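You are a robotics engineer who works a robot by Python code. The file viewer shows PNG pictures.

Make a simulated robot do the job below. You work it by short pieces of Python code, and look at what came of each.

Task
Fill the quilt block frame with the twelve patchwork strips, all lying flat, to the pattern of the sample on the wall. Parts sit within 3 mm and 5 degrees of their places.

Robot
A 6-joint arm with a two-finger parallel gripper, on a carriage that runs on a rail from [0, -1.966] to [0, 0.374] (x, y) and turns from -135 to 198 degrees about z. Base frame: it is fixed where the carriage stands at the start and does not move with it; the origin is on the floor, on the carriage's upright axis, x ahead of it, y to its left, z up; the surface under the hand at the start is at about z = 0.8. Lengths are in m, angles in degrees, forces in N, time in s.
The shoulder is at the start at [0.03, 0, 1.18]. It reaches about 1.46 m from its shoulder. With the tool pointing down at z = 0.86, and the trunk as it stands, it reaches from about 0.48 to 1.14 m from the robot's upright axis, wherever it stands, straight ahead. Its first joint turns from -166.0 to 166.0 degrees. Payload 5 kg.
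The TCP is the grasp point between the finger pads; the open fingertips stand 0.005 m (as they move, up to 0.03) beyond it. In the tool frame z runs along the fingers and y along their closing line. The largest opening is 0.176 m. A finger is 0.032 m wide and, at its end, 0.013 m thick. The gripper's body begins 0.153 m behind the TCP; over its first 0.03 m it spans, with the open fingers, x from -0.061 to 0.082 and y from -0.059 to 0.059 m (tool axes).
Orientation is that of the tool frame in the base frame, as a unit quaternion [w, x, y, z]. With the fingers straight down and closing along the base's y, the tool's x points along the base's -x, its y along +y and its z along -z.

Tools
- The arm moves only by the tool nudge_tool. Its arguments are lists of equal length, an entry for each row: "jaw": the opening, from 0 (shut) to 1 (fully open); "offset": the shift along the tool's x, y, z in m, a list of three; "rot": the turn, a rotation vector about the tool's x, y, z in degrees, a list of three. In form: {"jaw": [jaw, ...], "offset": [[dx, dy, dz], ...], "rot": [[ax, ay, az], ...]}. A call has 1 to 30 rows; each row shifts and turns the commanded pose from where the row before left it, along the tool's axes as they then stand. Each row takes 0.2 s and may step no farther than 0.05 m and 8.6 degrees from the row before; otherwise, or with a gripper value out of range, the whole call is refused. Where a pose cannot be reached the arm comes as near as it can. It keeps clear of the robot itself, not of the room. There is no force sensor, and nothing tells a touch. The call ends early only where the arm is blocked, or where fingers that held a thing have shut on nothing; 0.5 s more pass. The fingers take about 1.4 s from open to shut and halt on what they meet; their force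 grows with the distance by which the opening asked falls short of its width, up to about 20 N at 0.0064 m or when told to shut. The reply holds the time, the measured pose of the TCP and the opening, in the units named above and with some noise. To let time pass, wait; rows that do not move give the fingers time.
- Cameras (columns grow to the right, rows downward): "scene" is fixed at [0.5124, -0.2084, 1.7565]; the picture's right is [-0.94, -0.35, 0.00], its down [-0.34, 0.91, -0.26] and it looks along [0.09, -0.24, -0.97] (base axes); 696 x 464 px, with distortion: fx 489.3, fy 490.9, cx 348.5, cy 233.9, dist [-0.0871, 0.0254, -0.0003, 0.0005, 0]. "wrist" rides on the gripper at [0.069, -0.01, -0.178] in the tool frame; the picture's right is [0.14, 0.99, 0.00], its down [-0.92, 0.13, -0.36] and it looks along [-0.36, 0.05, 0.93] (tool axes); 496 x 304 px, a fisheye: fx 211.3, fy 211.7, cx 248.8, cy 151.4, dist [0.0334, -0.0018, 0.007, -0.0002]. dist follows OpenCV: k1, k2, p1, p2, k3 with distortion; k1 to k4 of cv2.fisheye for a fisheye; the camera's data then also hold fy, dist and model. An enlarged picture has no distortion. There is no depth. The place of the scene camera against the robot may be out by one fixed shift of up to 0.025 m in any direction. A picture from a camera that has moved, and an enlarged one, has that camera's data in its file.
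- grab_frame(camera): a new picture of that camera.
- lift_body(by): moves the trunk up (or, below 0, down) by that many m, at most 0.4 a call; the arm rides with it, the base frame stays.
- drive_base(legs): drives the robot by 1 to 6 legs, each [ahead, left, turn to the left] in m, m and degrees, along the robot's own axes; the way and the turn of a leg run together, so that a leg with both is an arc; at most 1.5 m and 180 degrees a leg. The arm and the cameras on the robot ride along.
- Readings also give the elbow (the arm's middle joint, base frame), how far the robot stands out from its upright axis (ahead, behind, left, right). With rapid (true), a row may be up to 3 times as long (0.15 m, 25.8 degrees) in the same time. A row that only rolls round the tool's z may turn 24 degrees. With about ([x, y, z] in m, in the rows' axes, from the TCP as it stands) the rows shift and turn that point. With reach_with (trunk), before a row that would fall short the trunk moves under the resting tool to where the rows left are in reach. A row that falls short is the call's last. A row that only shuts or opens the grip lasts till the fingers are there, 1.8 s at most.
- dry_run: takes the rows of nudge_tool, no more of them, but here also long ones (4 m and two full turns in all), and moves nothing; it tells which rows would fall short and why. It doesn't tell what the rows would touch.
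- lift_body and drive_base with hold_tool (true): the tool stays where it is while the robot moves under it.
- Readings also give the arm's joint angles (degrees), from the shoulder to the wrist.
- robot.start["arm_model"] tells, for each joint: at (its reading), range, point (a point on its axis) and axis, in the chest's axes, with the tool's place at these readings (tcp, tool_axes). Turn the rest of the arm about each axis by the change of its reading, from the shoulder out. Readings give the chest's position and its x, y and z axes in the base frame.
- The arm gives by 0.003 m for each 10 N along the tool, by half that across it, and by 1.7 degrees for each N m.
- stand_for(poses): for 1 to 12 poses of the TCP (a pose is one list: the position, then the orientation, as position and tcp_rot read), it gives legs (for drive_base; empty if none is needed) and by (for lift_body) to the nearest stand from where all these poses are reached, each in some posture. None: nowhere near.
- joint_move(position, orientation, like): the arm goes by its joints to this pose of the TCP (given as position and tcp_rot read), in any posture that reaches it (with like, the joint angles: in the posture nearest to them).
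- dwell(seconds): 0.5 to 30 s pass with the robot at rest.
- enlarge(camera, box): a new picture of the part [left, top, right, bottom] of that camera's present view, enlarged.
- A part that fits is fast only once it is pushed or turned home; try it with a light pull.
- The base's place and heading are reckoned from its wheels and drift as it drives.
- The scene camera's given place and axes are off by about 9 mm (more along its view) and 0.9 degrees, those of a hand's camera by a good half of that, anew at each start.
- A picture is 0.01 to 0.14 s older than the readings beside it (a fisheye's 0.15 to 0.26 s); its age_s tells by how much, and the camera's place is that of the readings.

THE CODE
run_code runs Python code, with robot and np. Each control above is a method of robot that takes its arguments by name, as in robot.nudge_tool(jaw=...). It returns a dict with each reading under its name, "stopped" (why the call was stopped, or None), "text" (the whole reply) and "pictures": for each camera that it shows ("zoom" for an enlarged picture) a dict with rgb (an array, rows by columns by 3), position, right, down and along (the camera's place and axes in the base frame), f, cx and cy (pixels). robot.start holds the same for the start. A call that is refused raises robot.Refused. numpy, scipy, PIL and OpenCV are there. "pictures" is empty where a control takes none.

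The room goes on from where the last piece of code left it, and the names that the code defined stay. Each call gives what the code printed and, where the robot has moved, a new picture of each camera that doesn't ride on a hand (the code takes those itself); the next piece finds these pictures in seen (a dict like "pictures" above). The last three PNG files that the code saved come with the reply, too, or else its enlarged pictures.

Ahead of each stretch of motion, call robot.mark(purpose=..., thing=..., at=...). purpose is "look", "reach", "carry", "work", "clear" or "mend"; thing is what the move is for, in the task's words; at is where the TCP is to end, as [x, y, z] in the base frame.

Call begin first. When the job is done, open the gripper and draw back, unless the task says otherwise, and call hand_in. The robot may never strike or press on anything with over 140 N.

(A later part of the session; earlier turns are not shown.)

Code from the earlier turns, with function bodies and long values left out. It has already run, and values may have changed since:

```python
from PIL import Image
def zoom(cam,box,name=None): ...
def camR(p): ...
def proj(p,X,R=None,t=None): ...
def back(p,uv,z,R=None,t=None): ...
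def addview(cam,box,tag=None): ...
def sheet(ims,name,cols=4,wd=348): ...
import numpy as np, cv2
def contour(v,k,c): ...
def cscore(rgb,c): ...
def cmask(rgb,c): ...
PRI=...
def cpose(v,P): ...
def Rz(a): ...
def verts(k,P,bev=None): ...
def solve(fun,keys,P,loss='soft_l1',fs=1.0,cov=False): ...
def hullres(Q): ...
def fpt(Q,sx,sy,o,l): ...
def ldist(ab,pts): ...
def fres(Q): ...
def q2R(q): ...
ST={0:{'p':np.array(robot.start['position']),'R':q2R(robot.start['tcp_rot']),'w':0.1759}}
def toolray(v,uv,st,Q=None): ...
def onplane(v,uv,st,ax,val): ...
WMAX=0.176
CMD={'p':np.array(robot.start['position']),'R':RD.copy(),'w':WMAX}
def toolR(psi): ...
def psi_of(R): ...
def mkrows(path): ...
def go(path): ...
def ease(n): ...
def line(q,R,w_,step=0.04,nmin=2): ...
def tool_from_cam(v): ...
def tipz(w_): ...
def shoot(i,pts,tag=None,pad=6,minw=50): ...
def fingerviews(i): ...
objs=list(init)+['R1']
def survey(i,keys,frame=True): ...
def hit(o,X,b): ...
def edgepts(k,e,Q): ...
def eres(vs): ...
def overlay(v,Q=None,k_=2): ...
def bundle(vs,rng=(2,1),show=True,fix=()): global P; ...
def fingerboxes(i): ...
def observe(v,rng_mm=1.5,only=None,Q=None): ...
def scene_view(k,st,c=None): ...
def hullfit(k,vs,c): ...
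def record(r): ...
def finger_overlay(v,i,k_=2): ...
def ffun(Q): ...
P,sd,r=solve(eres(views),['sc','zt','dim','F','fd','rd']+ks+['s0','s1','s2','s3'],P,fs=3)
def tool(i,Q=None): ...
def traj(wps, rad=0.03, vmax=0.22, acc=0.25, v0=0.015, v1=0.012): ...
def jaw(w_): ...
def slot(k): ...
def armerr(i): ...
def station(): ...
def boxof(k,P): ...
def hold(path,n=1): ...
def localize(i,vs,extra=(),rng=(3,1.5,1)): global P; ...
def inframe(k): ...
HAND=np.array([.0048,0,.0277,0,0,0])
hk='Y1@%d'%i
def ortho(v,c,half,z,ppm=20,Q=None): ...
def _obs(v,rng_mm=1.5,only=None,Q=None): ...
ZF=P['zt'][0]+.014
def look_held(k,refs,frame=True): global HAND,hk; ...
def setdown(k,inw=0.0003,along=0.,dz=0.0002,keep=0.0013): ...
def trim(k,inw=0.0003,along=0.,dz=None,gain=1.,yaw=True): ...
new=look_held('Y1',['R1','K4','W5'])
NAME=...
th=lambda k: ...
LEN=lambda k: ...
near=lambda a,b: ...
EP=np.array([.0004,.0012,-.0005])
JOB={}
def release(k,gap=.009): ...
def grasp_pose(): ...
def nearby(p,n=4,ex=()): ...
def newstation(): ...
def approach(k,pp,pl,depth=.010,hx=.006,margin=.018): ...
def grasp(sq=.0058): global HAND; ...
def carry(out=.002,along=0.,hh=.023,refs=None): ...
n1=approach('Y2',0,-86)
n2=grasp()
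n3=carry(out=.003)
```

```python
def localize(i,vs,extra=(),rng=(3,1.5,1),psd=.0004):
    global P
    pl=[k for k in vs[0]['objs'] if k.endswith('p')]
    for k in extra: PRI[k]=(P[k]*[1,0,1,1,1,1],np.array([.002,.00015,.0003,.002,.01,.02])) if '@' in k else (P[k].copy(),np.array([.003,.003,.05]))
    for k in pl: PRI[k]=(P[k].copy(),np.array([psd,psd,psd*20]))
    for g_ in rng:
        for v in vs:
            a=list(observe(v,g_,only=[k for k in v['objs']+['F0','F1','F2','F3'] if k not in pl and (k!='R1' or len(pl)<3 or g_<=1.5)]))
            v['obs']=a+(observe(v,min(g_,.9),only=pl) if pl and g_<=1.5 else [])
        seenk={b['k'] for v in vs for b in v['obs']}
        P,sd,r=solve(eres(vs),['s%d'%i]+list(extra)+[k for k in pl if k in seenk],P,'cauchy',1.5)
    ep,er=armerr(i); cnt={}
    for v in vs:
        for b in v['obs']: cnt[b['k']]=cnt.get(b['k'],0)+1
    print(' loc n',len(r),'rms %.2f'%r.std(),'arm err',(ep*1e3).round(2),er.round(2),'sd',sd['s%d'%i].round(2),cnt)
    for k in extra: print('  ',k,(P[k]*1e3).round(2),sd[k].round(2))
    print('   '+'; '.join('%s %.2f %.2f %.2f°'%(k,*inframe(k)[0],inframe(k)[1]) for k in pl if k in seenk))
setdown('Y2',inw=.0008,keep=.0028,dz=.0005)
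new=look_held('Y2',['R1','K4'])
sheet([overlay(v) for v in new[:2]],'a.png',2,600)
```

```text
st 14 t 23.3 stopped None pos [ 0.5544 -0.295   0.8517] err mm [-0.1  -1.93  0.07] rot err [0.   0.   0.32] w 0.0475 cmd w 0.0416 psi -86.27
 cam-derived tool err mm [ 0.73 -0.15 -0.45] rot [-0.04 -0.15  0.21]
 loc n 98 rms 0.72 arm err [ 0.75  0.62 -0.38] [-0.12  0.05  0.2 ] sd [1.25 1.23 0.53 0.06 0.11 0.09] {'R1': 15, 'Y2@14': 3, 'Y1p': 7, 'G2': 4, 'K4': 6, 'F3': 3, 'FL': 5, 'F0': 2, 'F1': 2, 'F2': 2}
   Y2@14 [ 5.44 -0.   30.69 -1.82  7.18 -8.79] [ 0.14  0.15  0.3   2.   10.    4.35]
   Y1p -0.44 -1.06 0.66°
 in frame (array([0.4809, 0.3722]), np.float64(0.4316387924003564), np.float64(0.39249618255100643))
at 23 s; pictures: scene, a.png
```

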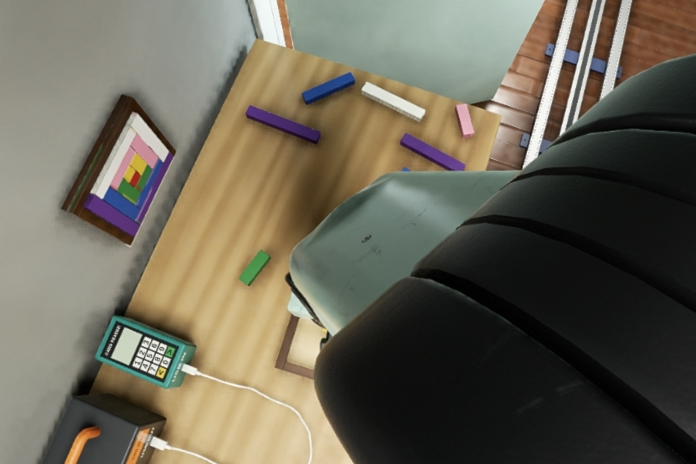

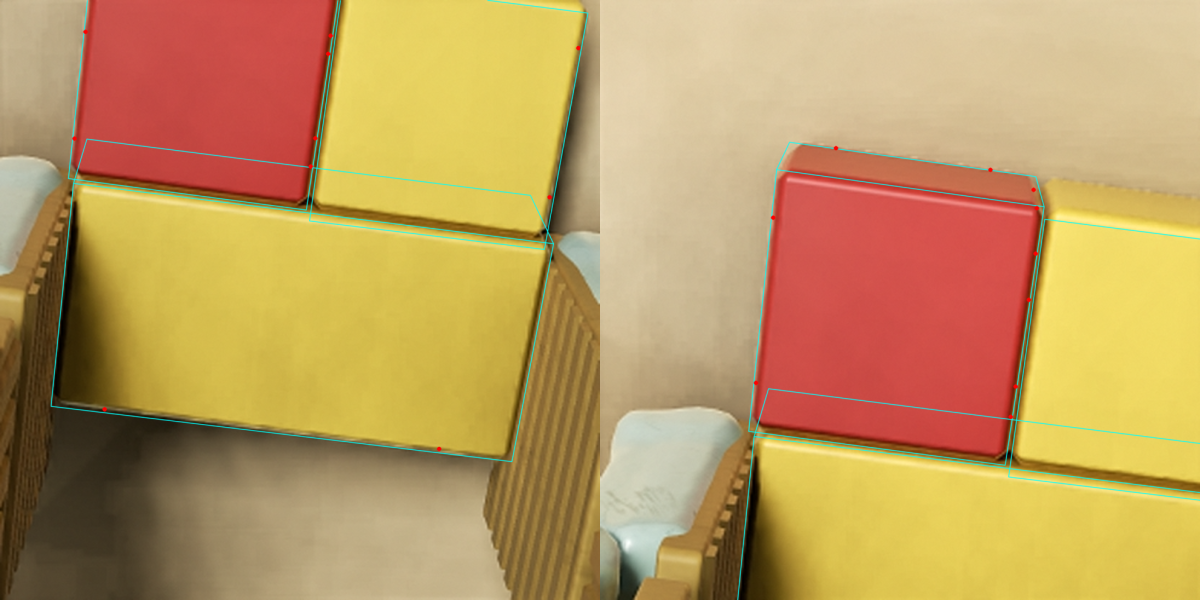

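```python
def setp(k,dx,dy,da=0):
    xy,a,o=slot(k); P[k+'p']=np.r_[xy+Rz(P['F'][2])[:2,:2]@[dx*1e-3,dy*1e-3],np.radians(a+da)]
setp('Y1',-.3,0)
release('Y2')
n1=approach('G2',0,4); print(JOB)
assert JOB['n']>=4
n2=grasp(); n3=carry(out=.0025)
sheet([overlay(v) for v in n1[:1]+n2[:1]+n3[:2]+n3[-2:]],'a.png',3,496)
```

```text
st 15 t 23.8 stopped None pos [ 0.5544 -0.2947  0.8516] err mm [-0.1  -1.63 -0.03] rot err [-0.    0.16  0.32] w 0.056 cmd w 0.0564 psi -86.27
17 rows
st 16 t 27.4 stopped None pos [ 0.6055 -0.4874  0.8575] err mm [ 0.57 -1.   -0.28] rot err [-0.    0.11  0.25] w 0.0648 cmd w 0.0654 psi 3.21
 cam-derived tool err mm [-0.2  -0.37 -0.29] rot [0.14 0.03 0.18]
 loc n 52 rms 0.57 arm err [1.12 0.79 1.24] [-0.03 -0.12  0.22] sd [1.08 2.34 0.68 0.16 0.14 0.19] {'G2': 6, 'K4': 4, 'F3': 1, 'W5': 3, 'B4': 6, 'W6': 2, 'P6': 4}
   G2 [ 611.17 -484.99 1624.22] [0.15 0.12 4.92]
   
 moved [-0.1484 -0.0932  1.7337]
{'k': 'G2', 'pp': 0, 'pl': np.float64(3.6767229796949437), 'depth': 0.01, 'hx': np.float64(-0.006), 'i': 16, 'n': 6}
st 17 t 28.4 stopped None pos [ 0.6047 -0.4875  0.8348] err mm [ 0.64 -1.41  0.26] rot err [0.   0.   0.14] w 0.0648 cmd w 0.0654 psi 2.98
st 18 t 29.3 stopped None pos [ 0.6046 -0.4874  0.8351] err mm [ 0.54 -1.31  0.56] rot err [0.   0.   0.14] w 0.0474 cmd w 0.0416 psi 2.98
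 cam-derived tool err mm [ 2.05  0.82 -0.58] rot [ 0.11 -0.03  0.3 ]
 loc n 44 rms 0.55 arm err [ 1.64  0.2  -0.09] [-0.13 -0.24  0.22] sd [0.9  2.28 0.57 0.12 0.1  0.16] {'G2g': 2, 'K4': 4, 'F0': 1, 'W5': 3, 'B4': 6, 'W6': 2, 'P6': 4}
   G2g [ 611.25 -484.98 1623.28] [0.21 3.   5.89]
   
 HAND [-5.4751  0.6826 28.319  -2.5237  4.0903  1.0125]
13 rows
st 19 t 32.1 stopped None pos [ 0.5114 -0.2794  0.8724] err mm [2.03 0.13 0.42] rot err [ 0.12 -0.11  0.28] w 0.0474 cmd w 0.0416 psi 4.01
 cam-derived tool err mm [ 0.72  0.47 -0.73] rot [ 0.13 -0.09  0.28]
 loc n 114 rms 1.40 arm err [1.29 0.29 0.39] [ 0.22 -0.3  -0.07] sd [1.34 0.69 0.57 0.09 0.12 0.15] {'R1': 13, 'G2@19': 14, 'Y2p': 9, 'Y1p': 4, 'K4': 3, 'G3': 4, 'F0': 2, 'FL': 3, 'F1': 2, 'F2': 2, 'F3': 1}
   G2@19 [-5.67 -0.22 28.41 -2.72  9.74  5.9 ] [0.11 0.1  0.27 2.   7.54 3.08]
   Y1p -0.43 0.01 0.02°; Y2p 0.13 -0.02 0.12°
 in frame (array([-1.3241, -1.0962]), np.float64(-0.34485539204709426), np.float64(23.820170456379643))
at 32 s; pictures: scene, a.png
```

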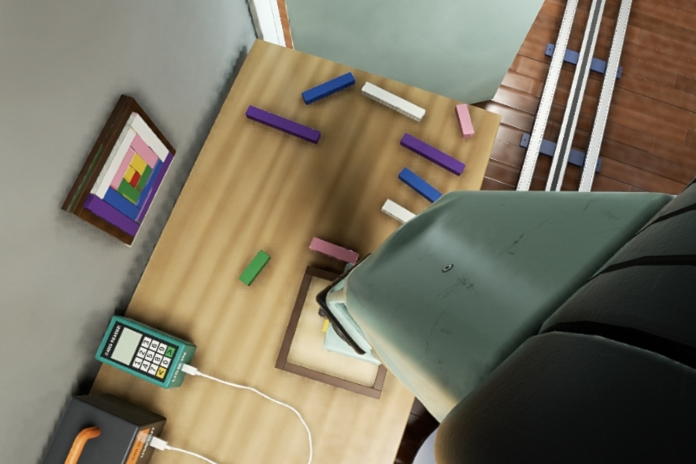

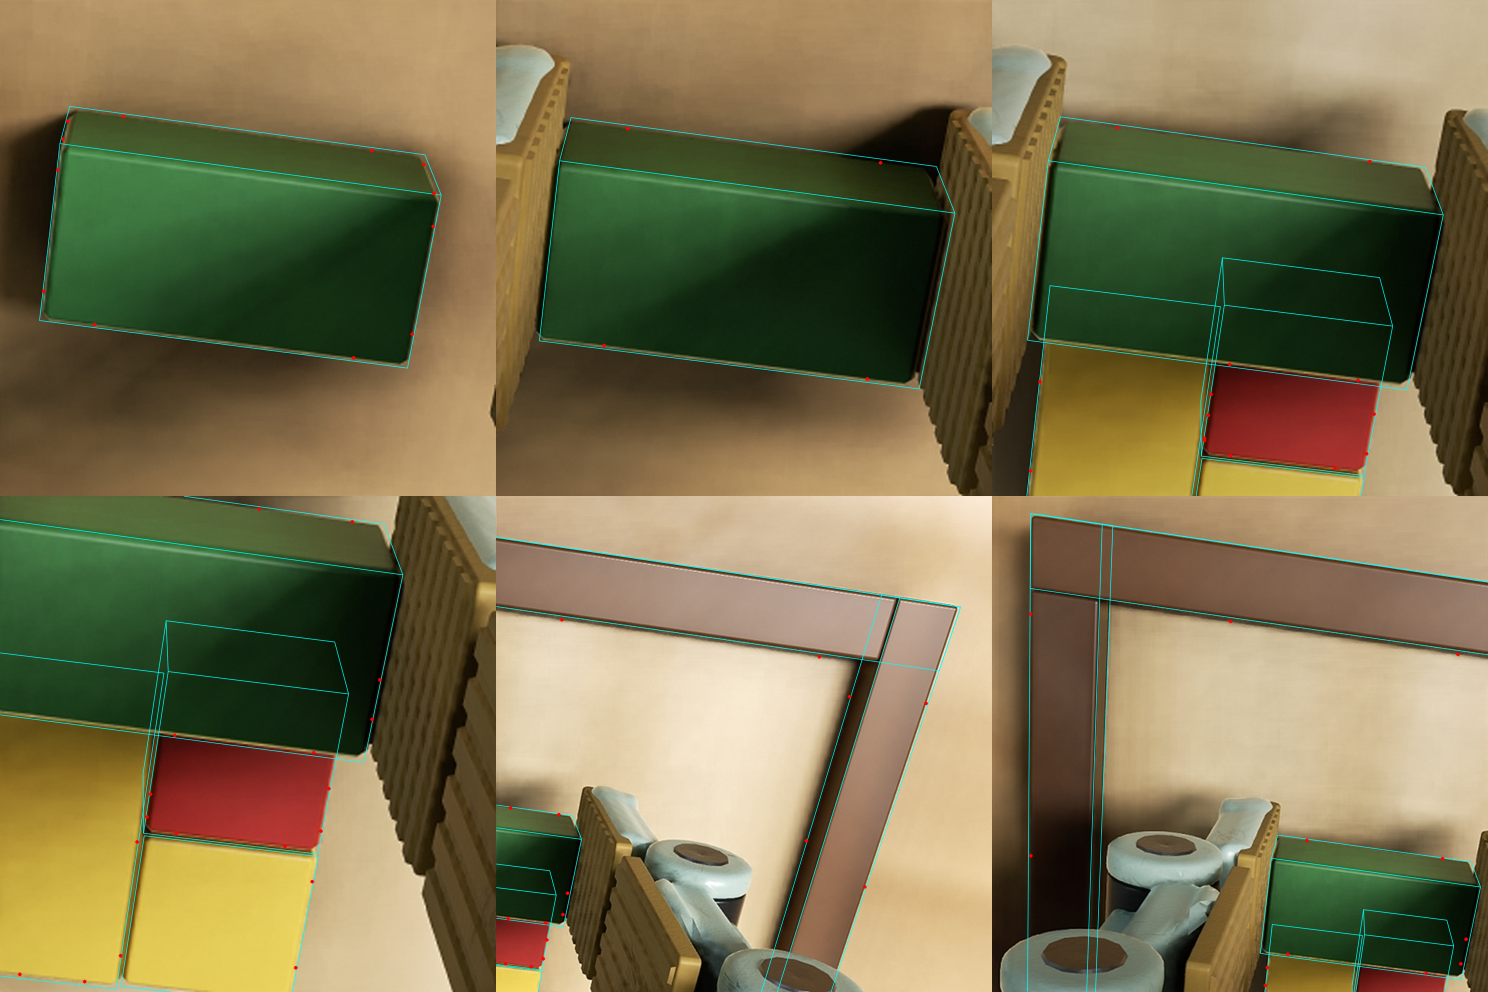

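```python
def mosaic(vs,z=None,half=.102,ppm=6,c=(0,0),grid=True,name=None):
    z=ZF+.0175 if z is None else z
    n=int(2*half*1e3*ppm); a=(np.arange(n)-(n-1)/2)/ppm/1e3; U,V=np.meshgrid(a,a)
    X=np.c_[(c[0]-V).ravel(),(c[1]-U).ravel(),np.zeros(n*n)]@Rz(P['F'][2]).T+[P['F'][0],P['F'][1],z]; out=np.zeros((n,n,3),np.uint8)
    for v in sorted(vs,key=lambda v:v['f']):
        uv=proj(v,X,*cpose(v,P)).astype(np.float32); H,W_=v['rgb'].shape[:2]; m=((uv>1)&(uv<[W_-2,H-2])).all(1).reshape(n,n)
        out[m]=cv2.remap(v['rgb'],uv[:,0].reshape(n,n),uv[:,1].reshape(n,n),cv2.INTER_CUBIC)[m]
    out=(255*(out/255)**.75).astype(np.uint8)
    if grid:
        for gx in np.arange(-3.5,4)*.024:
            for gy in np.arange(-3.5,4)*.024:
                cv2.drawMarker(out,(int(round((n-1)/2+(c[1]-gy)*1e3*ppm)),int(round((n-1)/2+(c[0]-gx)*1e3*ppm))),(0,255,255),cv2.MARKER_CROSS,int(6*ppm),1)
    if name: Image.fromarray(out).save(name)
    return out
setdown('G2',inw=.0007,keep=.0018,dz=.0005)
new=look_held('G2',['R1','K4'])
mosaic(new,name='a.png',ppm=5);
```

```text
st 20 t 33.3 stopped None pos [ 0.5111 -0.2778  0.8489] err mm [-0.22  0.51  0.24] rot err [ 0.11  0.   -0.07] w 0.0474 cmd w 0.0416 psi 4.01
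 cam-derived tool err mm [ 0.99  1.48 -0.44] rot [ 0.25 -0.04 -0.02]
 loc n 108 rms 1.45 arm err [ 0.49  0.51 -0.07] [ 0.12 -0.14  0.06] sd [1.26 1.23 0.9  0.08 0.08 0.12] {'R1': 13, 'G2@20': 15, 'Y2p': 6, 'Y1p': 4, 'K4': 3, 'F0': 2, 'FL': 4, 'F1': 2, 'F2': 4, 'F3': 1}
   G2@20 [-5.7  -0.15 28.58 -2.76  9.44  0.12] [0.11 0.07 0.27 1.98 7.82 3.2 ]
   Y1p -0.47 0.06 -0.02°; Y2p 0.05 0.01 -0.11°
 in frame (array([-0.1365,  0.3503]), np.float64(0.45205515592384415), np.float64(-0.1389331971195385))
at 33 s; pictures: scene, a.png
```

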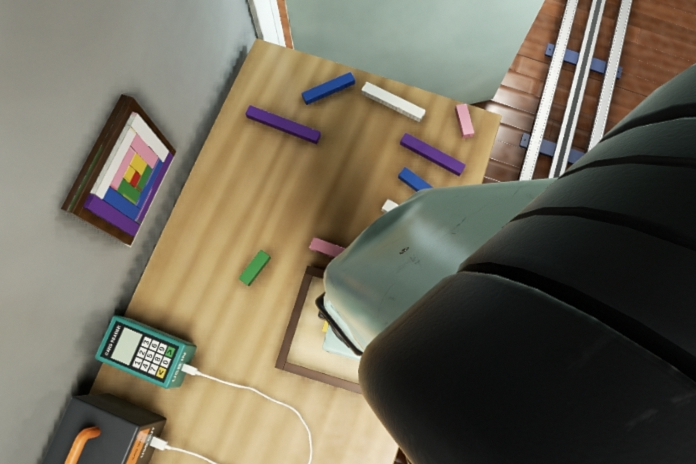

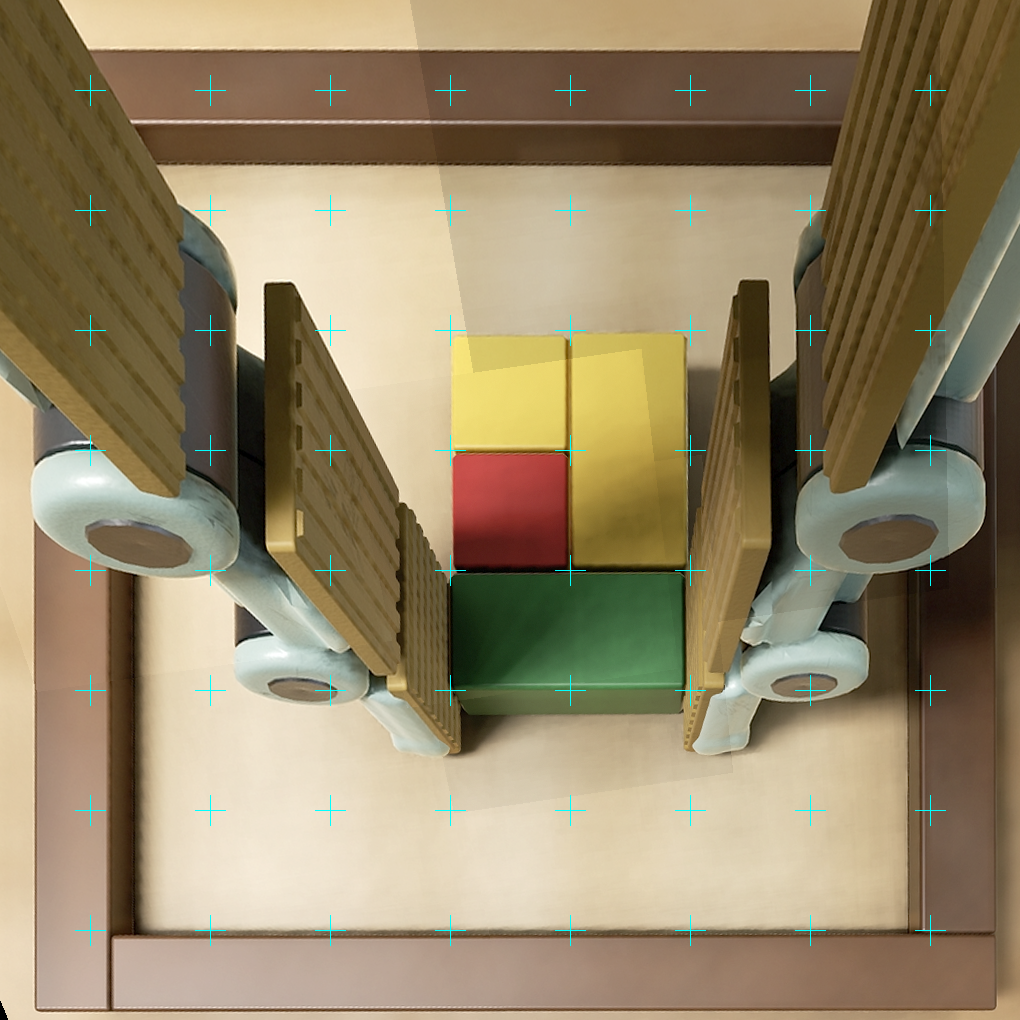

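```python
EP=np.array([.0008,.0007,-.0002])
release('G2')
n1=approach('G3',-16,-86); print(JOB)
assert JOB['n']>=4
n2=grasp(); n3=carry(out=.0025)
sheet([overlay(v) for v in n1[:1]+n2[:1]+n3[:3]]+[mosaic(n3,ppm=3)],'a.png',3,496)
```

```text
st 21 t 34.1 stopped None pos [ 0.5109 -0.2778  0.8487] err mm [-0.42  0.51  0.04] rot err [ 0.12 -0.11 -0.07] w 0.0557 cmd w 0.0564 psi 4.01
13 rows
st 22 t 36.8 stopped None pos [ 0.7367 -0.3178  0.8552] err mm [-0.54  0.18 -1.48] rot err [0.02 0.11 0.11] w 0.0884 cmd w 0.0894 psi -15.74
 cam-derived tool err mm [ 0.88  1.2  -1.05] rot [ 0.14 -0.04  0.04]
 loc n 38 rms 0.56 arm err [1.07 1.12 2.4 ] [ 0.03  0.24 -0.03] sd [1.16 2.29 0.98 0.36 0.22 0.45] {'G3': 6, 'K4': 5, 'B5': 4, 'P7': 4}
   G3 [ 744.57 -319.18 1291.16] [0.36 0.23 3.97]
   
 moved [ 0.7655 -0.2587 -2.9307]
{'k': 'G3', 'pp': -16, 'pl': np.float64(-86.32327702030506), 'depth': 0.01, 'hx': np.float64(-0.006), 'i': 22, 'n': 6}
st 23 t 38.0 stopped None pos [ 0.7366 -0.3217  0.8317] err mm [-1.14 -3.06 -0.89] rot err [0.   0.   0.25] w 0.0884 cmd w 0.0894 psi -15.74
st 24 t 38.9 stopped None pos [ 0.7365 -0.3216  0.832 ] err mm [-1.24 -2.96 -0.59] rot err [0.   0.   0.25] w 0.0714 cmd w 0.0656 psi -15.74
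 cam-derived tool err mm [-0.6   1.3  -2.04] rot [ 0.08 -0.05  0.27]
 loc n 28 rms 0.44 arm err [ 0.97  0.17 -1.2 ] [-0.32 -0.18  0.1 ] sd [1.5  2.19 1.01 0.31 0.3  0.65] {'G3g': 2, 'K4': 4, 'B5': 4, 'P7': 4}
   G3g [ 744.36 -319.11 1292.9 ] [0.9  2.89 4.24]
   
 HAND [-5.4954  1.0372 25.2526 -4.5974  4.525   0.5639]
16 rows
st 25 t 42.3 stopped None pos [ 0.5386 -0.2339  0.868 ] err mm [ 0.54 -0.83 -0.61] rot err [-0.25  0.24  0.02] w 0.0714 cmd w 0.0656 psi -86.27
 cam-derived tool err mm [ 1.16 -0.4  -0.42] rot [-0.24 -0.01  0.18]
 loc n 186 rms 0.57 arm err [0.88 0.22 0.4 ] [-0.33  0.41  0.14] sd [0.65 1.1  0.51 0.09 0.09 0.18] {'R1': 19, 'G3@25': 14, 'Y1p': 9, 'Y2p': 15, 'G2p': 14, 'K4': 9, 'F3': 3, 'FL': 4, 'W5': 4, 'F0': 1, 'F2': 1}
   G3@25 [-5.66  0.   25.28 -4.4   2.51 -0.23] [0.11 0.15 0.28 1.99 6.97 1.78]
   Y1p -0.40 -0.26 0.05°; Y2p 0.18 0.11 0.29°; G2p 0.10 0.36 0.09°
 in frame (array([-0.126 ,  1.7109]), np.float64(0.18130009827950744), np.float64(23.60122139363731))
at 42 s; pictures: scene, a.png
```

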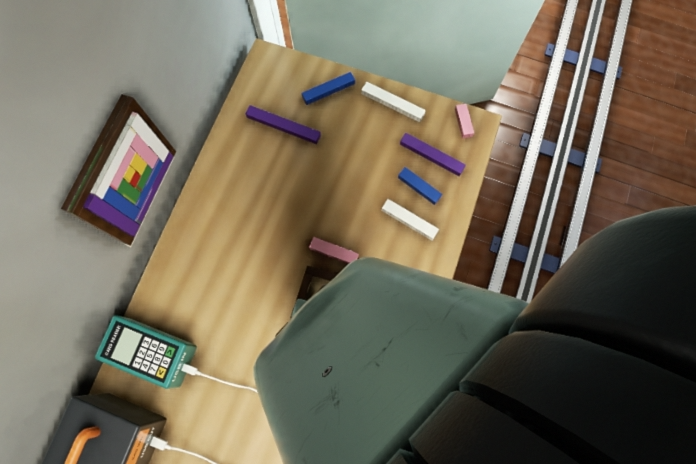

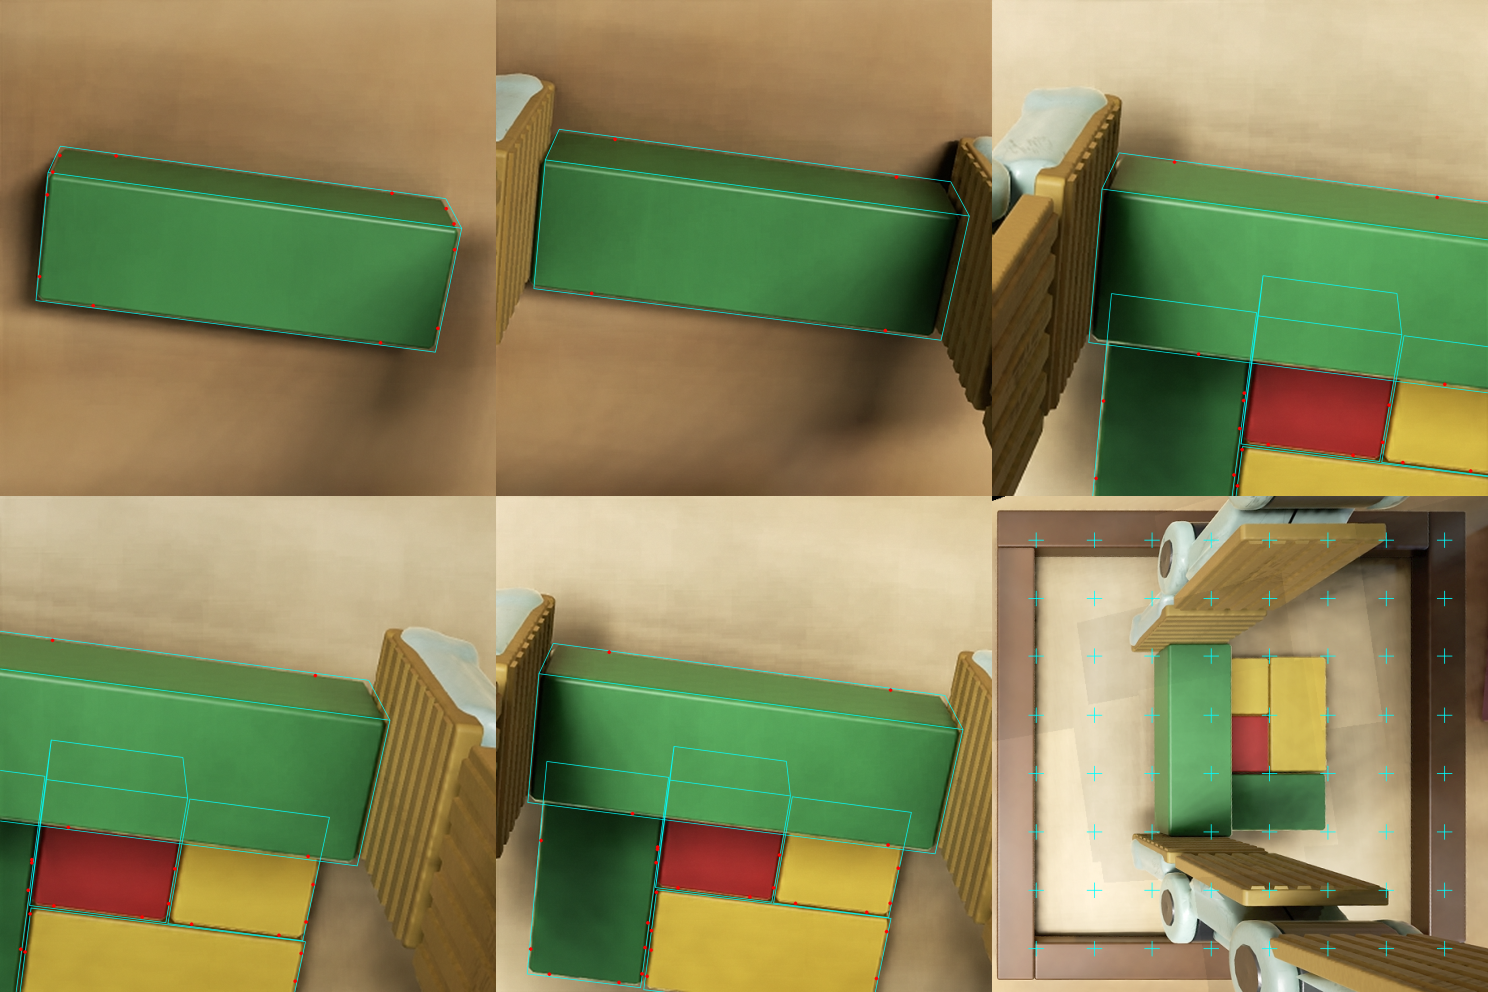

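```python
def hold(path,n=2): return path+[path[-1]]*n
setdown('G3',inw=.0007,keep=.002,dz=.0005)
new=look_held('G3',['R1','K4'])
mosaic(new,name='a.png',ppm=6,half=.07);
```

```text
st 26 t 43.8 stopped None pos [ 0.5396 -0.2356  0.8462] err mm [ 1.26 -0.13  0.69] rot err [-0.25  0.24  0.2 ] w 0.0714 cmd w 0.0656 psi -86.27
 cam-derived tool err mm [1.1  0.12 0.06] rot [-0.23  0.03  0.4 ]
 loc n 192 rms 0.86 arm err [1.64 0.96 0.74] [-0.17  0.2   0.32] sd [1.06 1.39 0.7  0.07 0.08 0.15] {'R1': 25, 'G3@26': 18, 'G2p': 14, 'Y1p': 8, 'Y2p': 9, 'K4': 10, 'F3': 3, 'FL': 5, 'F0': 1, 'F1': 2, 'F2': 1}
   G3@26 [-5.7   0.26 25.55 -4.35 -6.72  0.94] [0.11 0.1  0.28 1.99 7.02 1.82]
   Y1p -0.46 -0.20 0.02°; Y2p 0.20 0.12 0.28°; G2p 0.04 0.22 -0.15°
 in frame (array([1.1547, 0.025 ]), np.float64(0.11862223228597202), np.float64(0.5524958124322309))
at 44 s; pictures: scene, a.png
```

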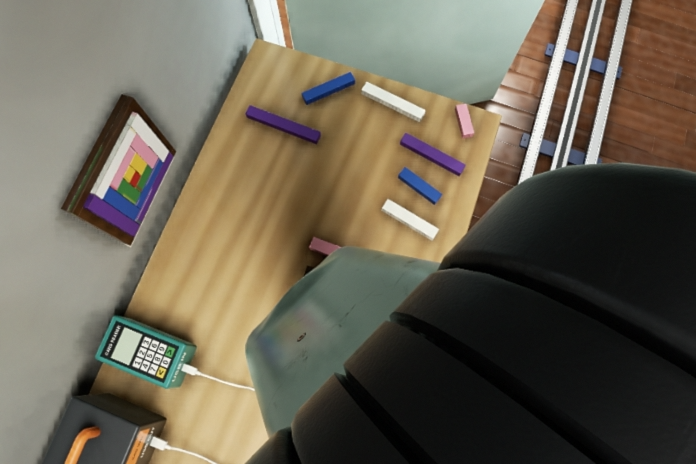

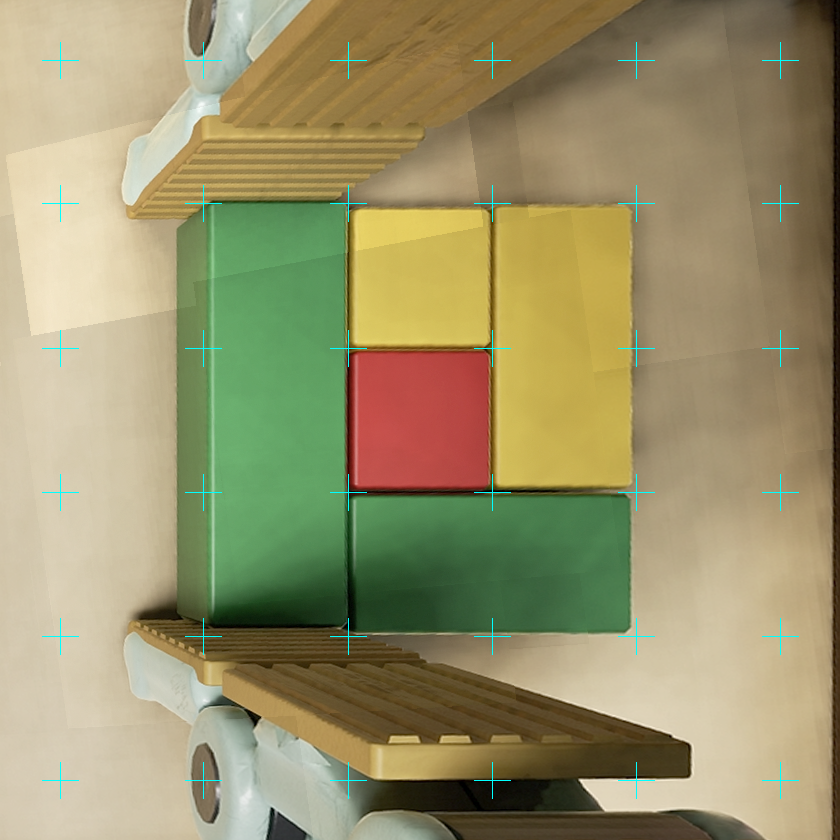

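```python
release('G3')
n1=approach('K3',30,4); print(JOB)
assert JOB['n']>=4
n2=grasp(); n3=carry(out=.003)
sheet([overlay(v) for v in n1[:1]+n2[:1]+n3[:3]]+[mosaic(n3,ppm=3)],'a.png',3,496)
```

```text
st 27 t 44.6 stopped None pos [ 0.5388 -0.2341  0.8449] err mm [ 0.46  1.37 -0.61] rot err [-0.16 -0.   -0.13] w 0.0806 cmd w 0.0804 psi -86.6
23 rows
st 28 t 49.3 stopped None pos [ 0.4512 -0.764   0.8574] err mm [0.13 0.17 0.72] rot err [0.11 0.03 0.1 ] w 0.0894 cmd w 0.0894 psi 29.91
 cam-derived tool err mm [0.71 0.06 1.5 ] rot [0.22 0.08 0.09]
 loc n 48 rms 0.39 arm err [1.48 0.96 0.36] [ 0.09 -0.18  0.08] sd [2.03 3.12 1.76 0.43 0.24 0.35] {'K3': 7, 'B4': 8, 'P6': 5, 'W6': 4}
   K3 [ 446.73 -766.42 2091.96] [0.3  0.21 3.6 ]
   
 moved [0.0636 0.0291 0.9325]
{'k': 'K3', 'pp': 30, 'pl': np.float64(3.6767229796949437), 'depth': 0.01, 'hx': np.float64(0.006), 'i': 28, 'n': 6}
st 29 t 50.6 stopped None pos [ 0.4507 -0.7644  0.8346] err mm [ 0.24 -0.01 -0.02] rot err [0.11 0.03 0.13] w 0.0894 cmd w 0.0894 psi 29.91
st 30 t 52.2 stopped None pos [ 0.4495 -0.7641  0.8348] err mm [-0.96  0.29  0.18] rot err [0.11 0.03 0.13] w 0.0718 cmd w 0.0656 psi 29.91
 cam-derived tool err mm [-0.62  1.06 -1.98] rot [0.22 0.14 0.07]
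 loc n 40 rms 0.34 arm err [ 0.62  0.58 -0.36] [ 0.13 -0.19  0.07] sd [2.95 3.44 2.09 0.43 0.29 0.49] {'K3g': 5, 'B4': 6, 'P6': 5, 'W6': 4}
   K3g [ 446.63 -766.42 2090.71] [0.35 0.27 3.8 ]
   
 HAND [ 5.2603 -0.0572 28.0882  0.2533  4.0195  1.034 ]
21 rows
st 31 t 56.5 stopped None pos [ 0.5967 -0.2609  0.8718] err mm [0.44 0.49 0.35] rot err [ 0.12 -0.11  0.05] w 0.0718 cmd w 0.0656 psi 3.78
 cam-derived tool err mm [ 1.12 -0.03 -0.54] rot [ 0.24 -0.2   0.11]
 loc n 224 rms 1.12 arm err [ 1.24  0.13 -0.43] [ 0.27 -0.26  0.08] sd [0.63 1.06 0.41 0.09 0.09 0.1 ] {'K3@31': 15, 'F0': 5, 'FL': 8, 'Y1p': 10, 'Y2p': 18, 'G3p': 9, 'R1': 18, 'G2p': 11, 'K4': 5, 'F3': 2, 'B4': 3, 'W5': 4, 'F1': 2, 'F2': 2}
   K3@31 [ 5.35  0.16 28.05  0.42 10.29  2.45] [0.1  0.07 0.28 1.98 6.82 1.88]
   Y1p -0.59 -0.35 -0.10°; Y2p -0.05 -0.15 -0.10°; G2p -0.19 -0.05 -0.04°; G3p 0.71 -0.35 -0.39°
 in frame (array([ 3.4504, -0.3172]), np.float64(0.001277321957260824), np.float64(22.78415394324175))
at 57 s; pictures: scene, a.png
```

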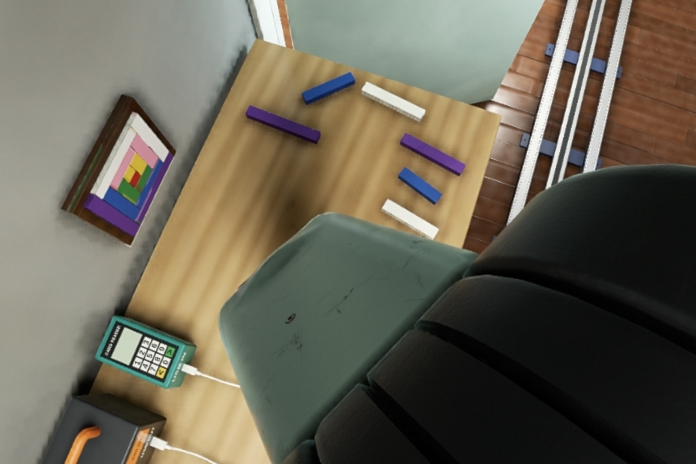

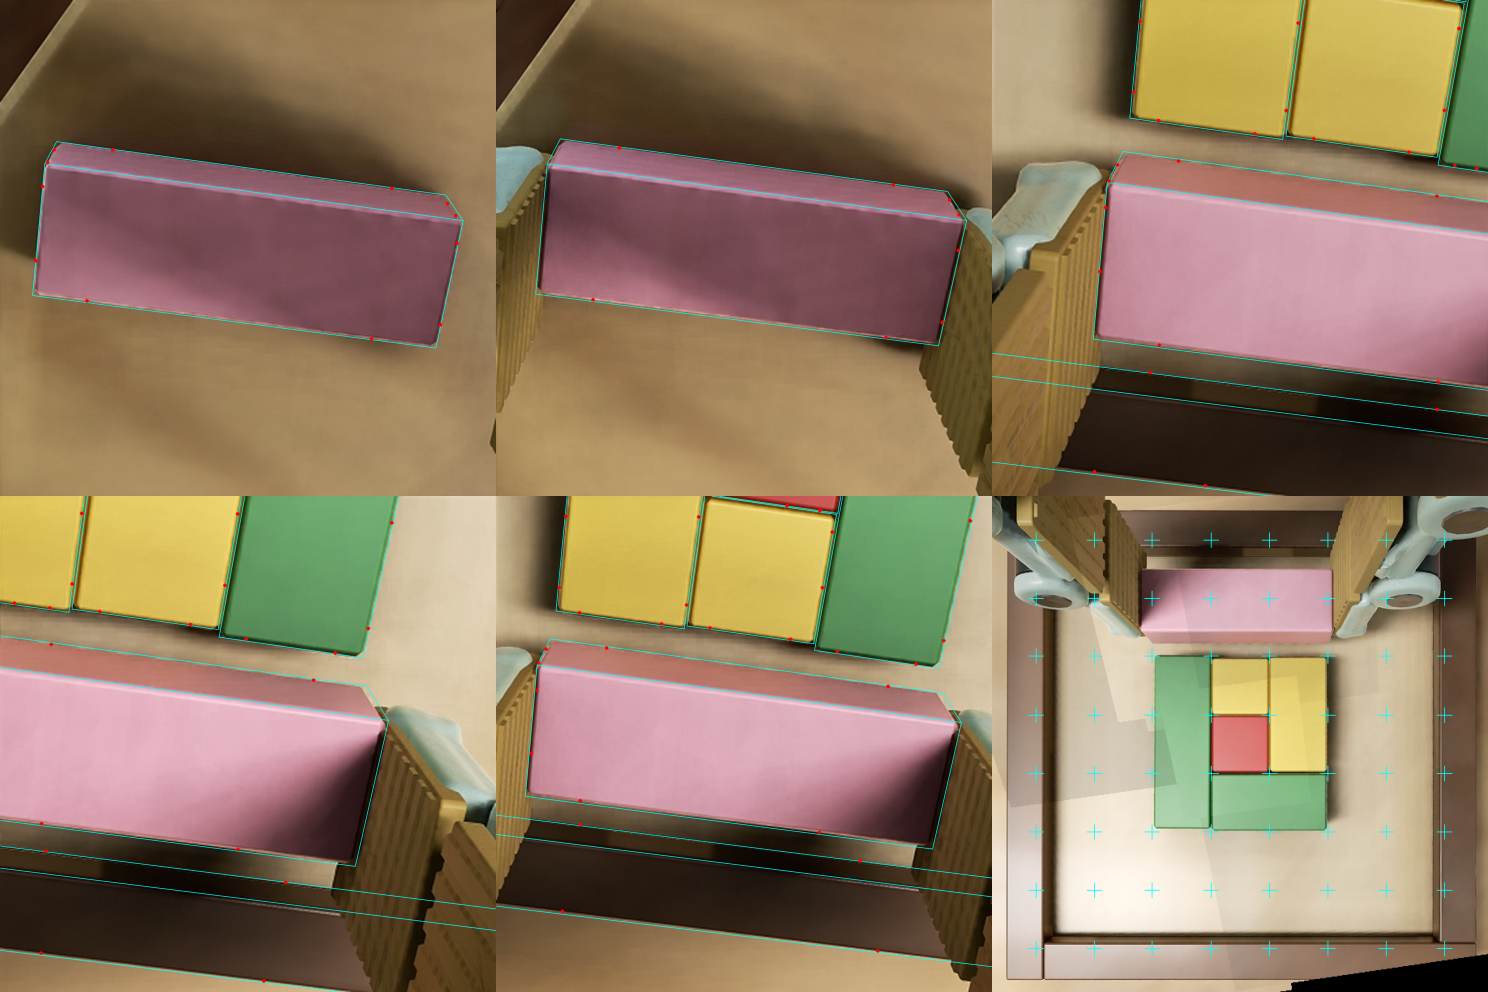

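```python
setdown('K3',inw=.0008,keep=.003,dz=.0006)
setp('G3',0,-.3,-.3)
new=look_held('K3',['R1','K4'])
mosaic(new,name='a.png',ppm=6,half=.07);
```

```text
st 32 t 58.0 stopped None pos [ 0.5921 -0.2617  0.8494] err mm [ 0.11 -0.35  0.14] rot err [ 0.12 -0.23  0.05] w 0.0718 cmd w 0.0656 psi 3.78
 cam-derived tool err mm [1.05 1.21 0.39] rot [ 0.25 -0.32  0.15]
 loc n 186 rms 1.01 arm err [1.04 0.13 0.89] [ 0.58 -0.52  0.17] sd [1.16 1.14 0.69 0.06 0.09 0.1 ] {'R1': 22, 'K3@32': 8, 'FL': 10, 'Y1p': 8, 'Y2p': 14, 'G3p': 5, 'F0': 3, 'G2p': 10, 'K4': 6, 'F3': 3, 'F1': 2, 'F2': 2}
   K3@32 [ 5.63  0.36 27.69  0.2   7.9   7.79] [0.12 0.09 0.27 2.   9.81 2.54]
   Y1p -0.59 -0.72 -0.10°; Y2p 0.36 -0.53 -0.07°; G2p -0.22 -0.57 0.11°; G3p -0.53 -0.69 0.06°
 in frame (array([-1.1477,  0.3311]), np.float64(-0.21737498071767902), np.float64(2.2571767730917967))
at 58 s; pictures: scene, a.png
```

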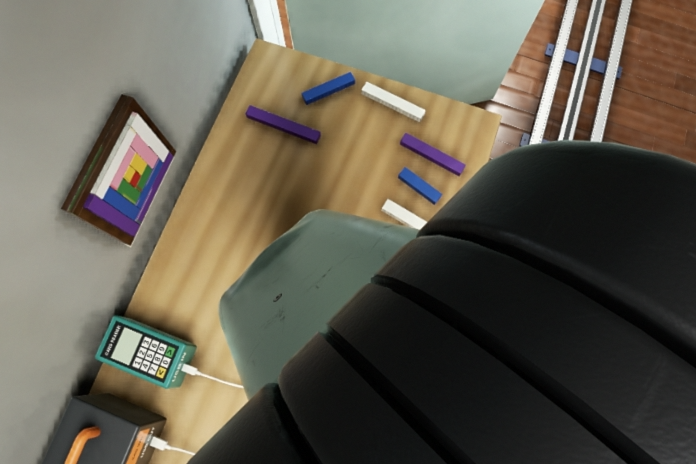

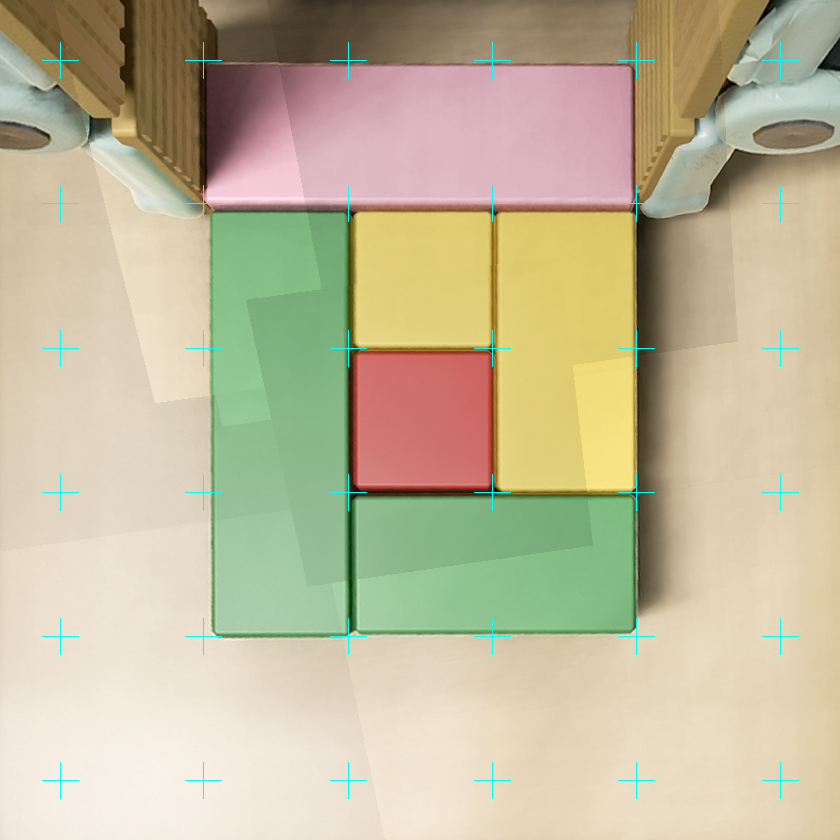

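```python
def resid_by(vs):
    out={}
    for v in vs:
        if not v['obs']: continue
        r=eres([v])(P).reshape(-1,2)
        for b,x in zip(v['obs'],r): out.setdefault((b['k'],b['e']),[]).extend((x/b['w']/b['sc']*1e3).round(2).tolist())
    for k in sorted(out): print(k,out[k])
new+=survey(32,['W5','B4','P6'],False)
localize(32,new,[hk],rng=(1.5,1,1)); print(inframe(hk)); resid_by(new)
sheet([overlay(v) for v in new[:9]],'a.png',3,496)
```

```text
loc n 180 rms 0.79 arm err [1.03 0.01 0.92] [ 0.66 -0.53  0.19] sd [1.14 1.17 0.72 0.06 0.08 0.1 ] {'R1': 22, 'K3@32': 8, 'FL': 10, 'Y1p': 5, 'Y2p': 14, 'G3p': 5, 'F0': 3, 'G2p': 10, 'K4': 6, 'F3': 3, 'F1': 2, 'F2': 2}
   K3@32 [ 5.74  0.3  27.38  0.01  5.44  7.68] [0.12 0.09 0.27 1.99 9.78 2.5 ]
   Y1p -0.59 -0.85 -0.11°; Y2p 0.40 -0.63 -0.05°; G2p -0.23 -0.70 0.17°; G3p -0.59 -0.80 0.14°
(array([-1.2676,  0.1894]), np.float64(-0.19147055169571559), np.float64(2.5898627819967))
('F0', (5, 7)) [-0.16, -0.08, 0.13, 0.34, -0.06, 0.17]
('F1', (5, 7)) [0.03, -0.03, 0.0, -0.08]
('F2', (5, 7)) [0.27, -0.1, -0.08, -0.13]
('F3', (5, 7)) [0.16, 0.03, 0.22, 0.11, 0.32, 0.25]
('FL', (0,)) [0.22, 0.05, 0.03, -0.24, 0.26, -0.01, 0.21, -0.15, 0.19, 0.15]
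('FL', (1,)) [0.64, 0.37, 0.37, 0.43]
('FL', (2,)) [0.22, 0.48]
('FL', (3,)) [-0.22, -0.17, -0.27, -0.24]
('G2p', (1, 3)) [-0.31, -0.27]
('G2p', (1, 5)) [-0.01, -0.01, -0.04, -0.12, -0.15, -0.14, -0.01, -0.15]
('G2p', (3, 7)) [-0.22, -0.16, -0.22, -0.18]
('G2p', (5, 7)) [-0.09, -0.1, 0.02, 0.02, -0.02, -0.01]
('G3p', (1, 3)) [-0.02, 0.03]
('G3p', (3, 7)) [0.08, 0.07, -0.07, -0.07, -0.03, -0.01, -0.02, 0.0]
('K3@32', (1, 5)) [0.01, -0.04, 0.05, 0.12, -0.04, -0.03, -0.09, 0.07, 0.02, -0.09]
('K3@32', (5, 7)) [0.23, 0.09, 0.1, -0.06, 0.17, -0.01]
('K4', (0, 4)) [-0.08, -0.09, -0.19, -0.18]
('K4', (1, 3)) [-0.16, -0.21]
('K4', (3, 7)) [-0.02, -0.05]
('K4', (4, 6)) [-0.2, -0.2]
('K4', (6, 7)) [-0.17, -0.19]
('R1', (0, 2)) [0.14, 0.17, 0.25, 0.29, 0.27, 0.32, 0.32, 0.31]
('R1', (0, 4)) [0.09, 0.08, 0.17, 0.15, 0.15, 0.14, 0.2, 0.2]
('R1', (3, 7)) [0.22, 0.23, 0.24, 0.25, 0.26, 0.31, 0.24, 0.28, 0.21, 0.25, 0.16, 0.22]
('R1', (4, 5)) [0.19, 0.48]
('R1', (5, 7)) [-0.0, 0.02, -0.0, 0.02, -0.03, 0.0, 0.0, 0.02, 0.01, 0.05, -0.02, 0.01, 0.12, 0.12]
('Y1p', (5, 7)) [-0.06, -0.07, 0.05, 0.04, -0.04, -0.06, 0.06, 0.02, 0.03, 0.02]
('Y2p', (0, 2)) [-0.05, -0.0, -0.05, 0.0, 0.02, 0.12]
('Y2p', (1, 5)) [-0.05, -0.1, -0.05, -0.12, -0.01, -0.09, 0.02, -0.02]
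('Y2p', (3, 7)) [-0.13, -0.08, -0.06, 0.0, -0.12, -0.08, -0.12, -0.03, 0.46, 0.44, -0.15, -0.08, 0.39, 0.34]
at 58 s; pictures: a.png
```

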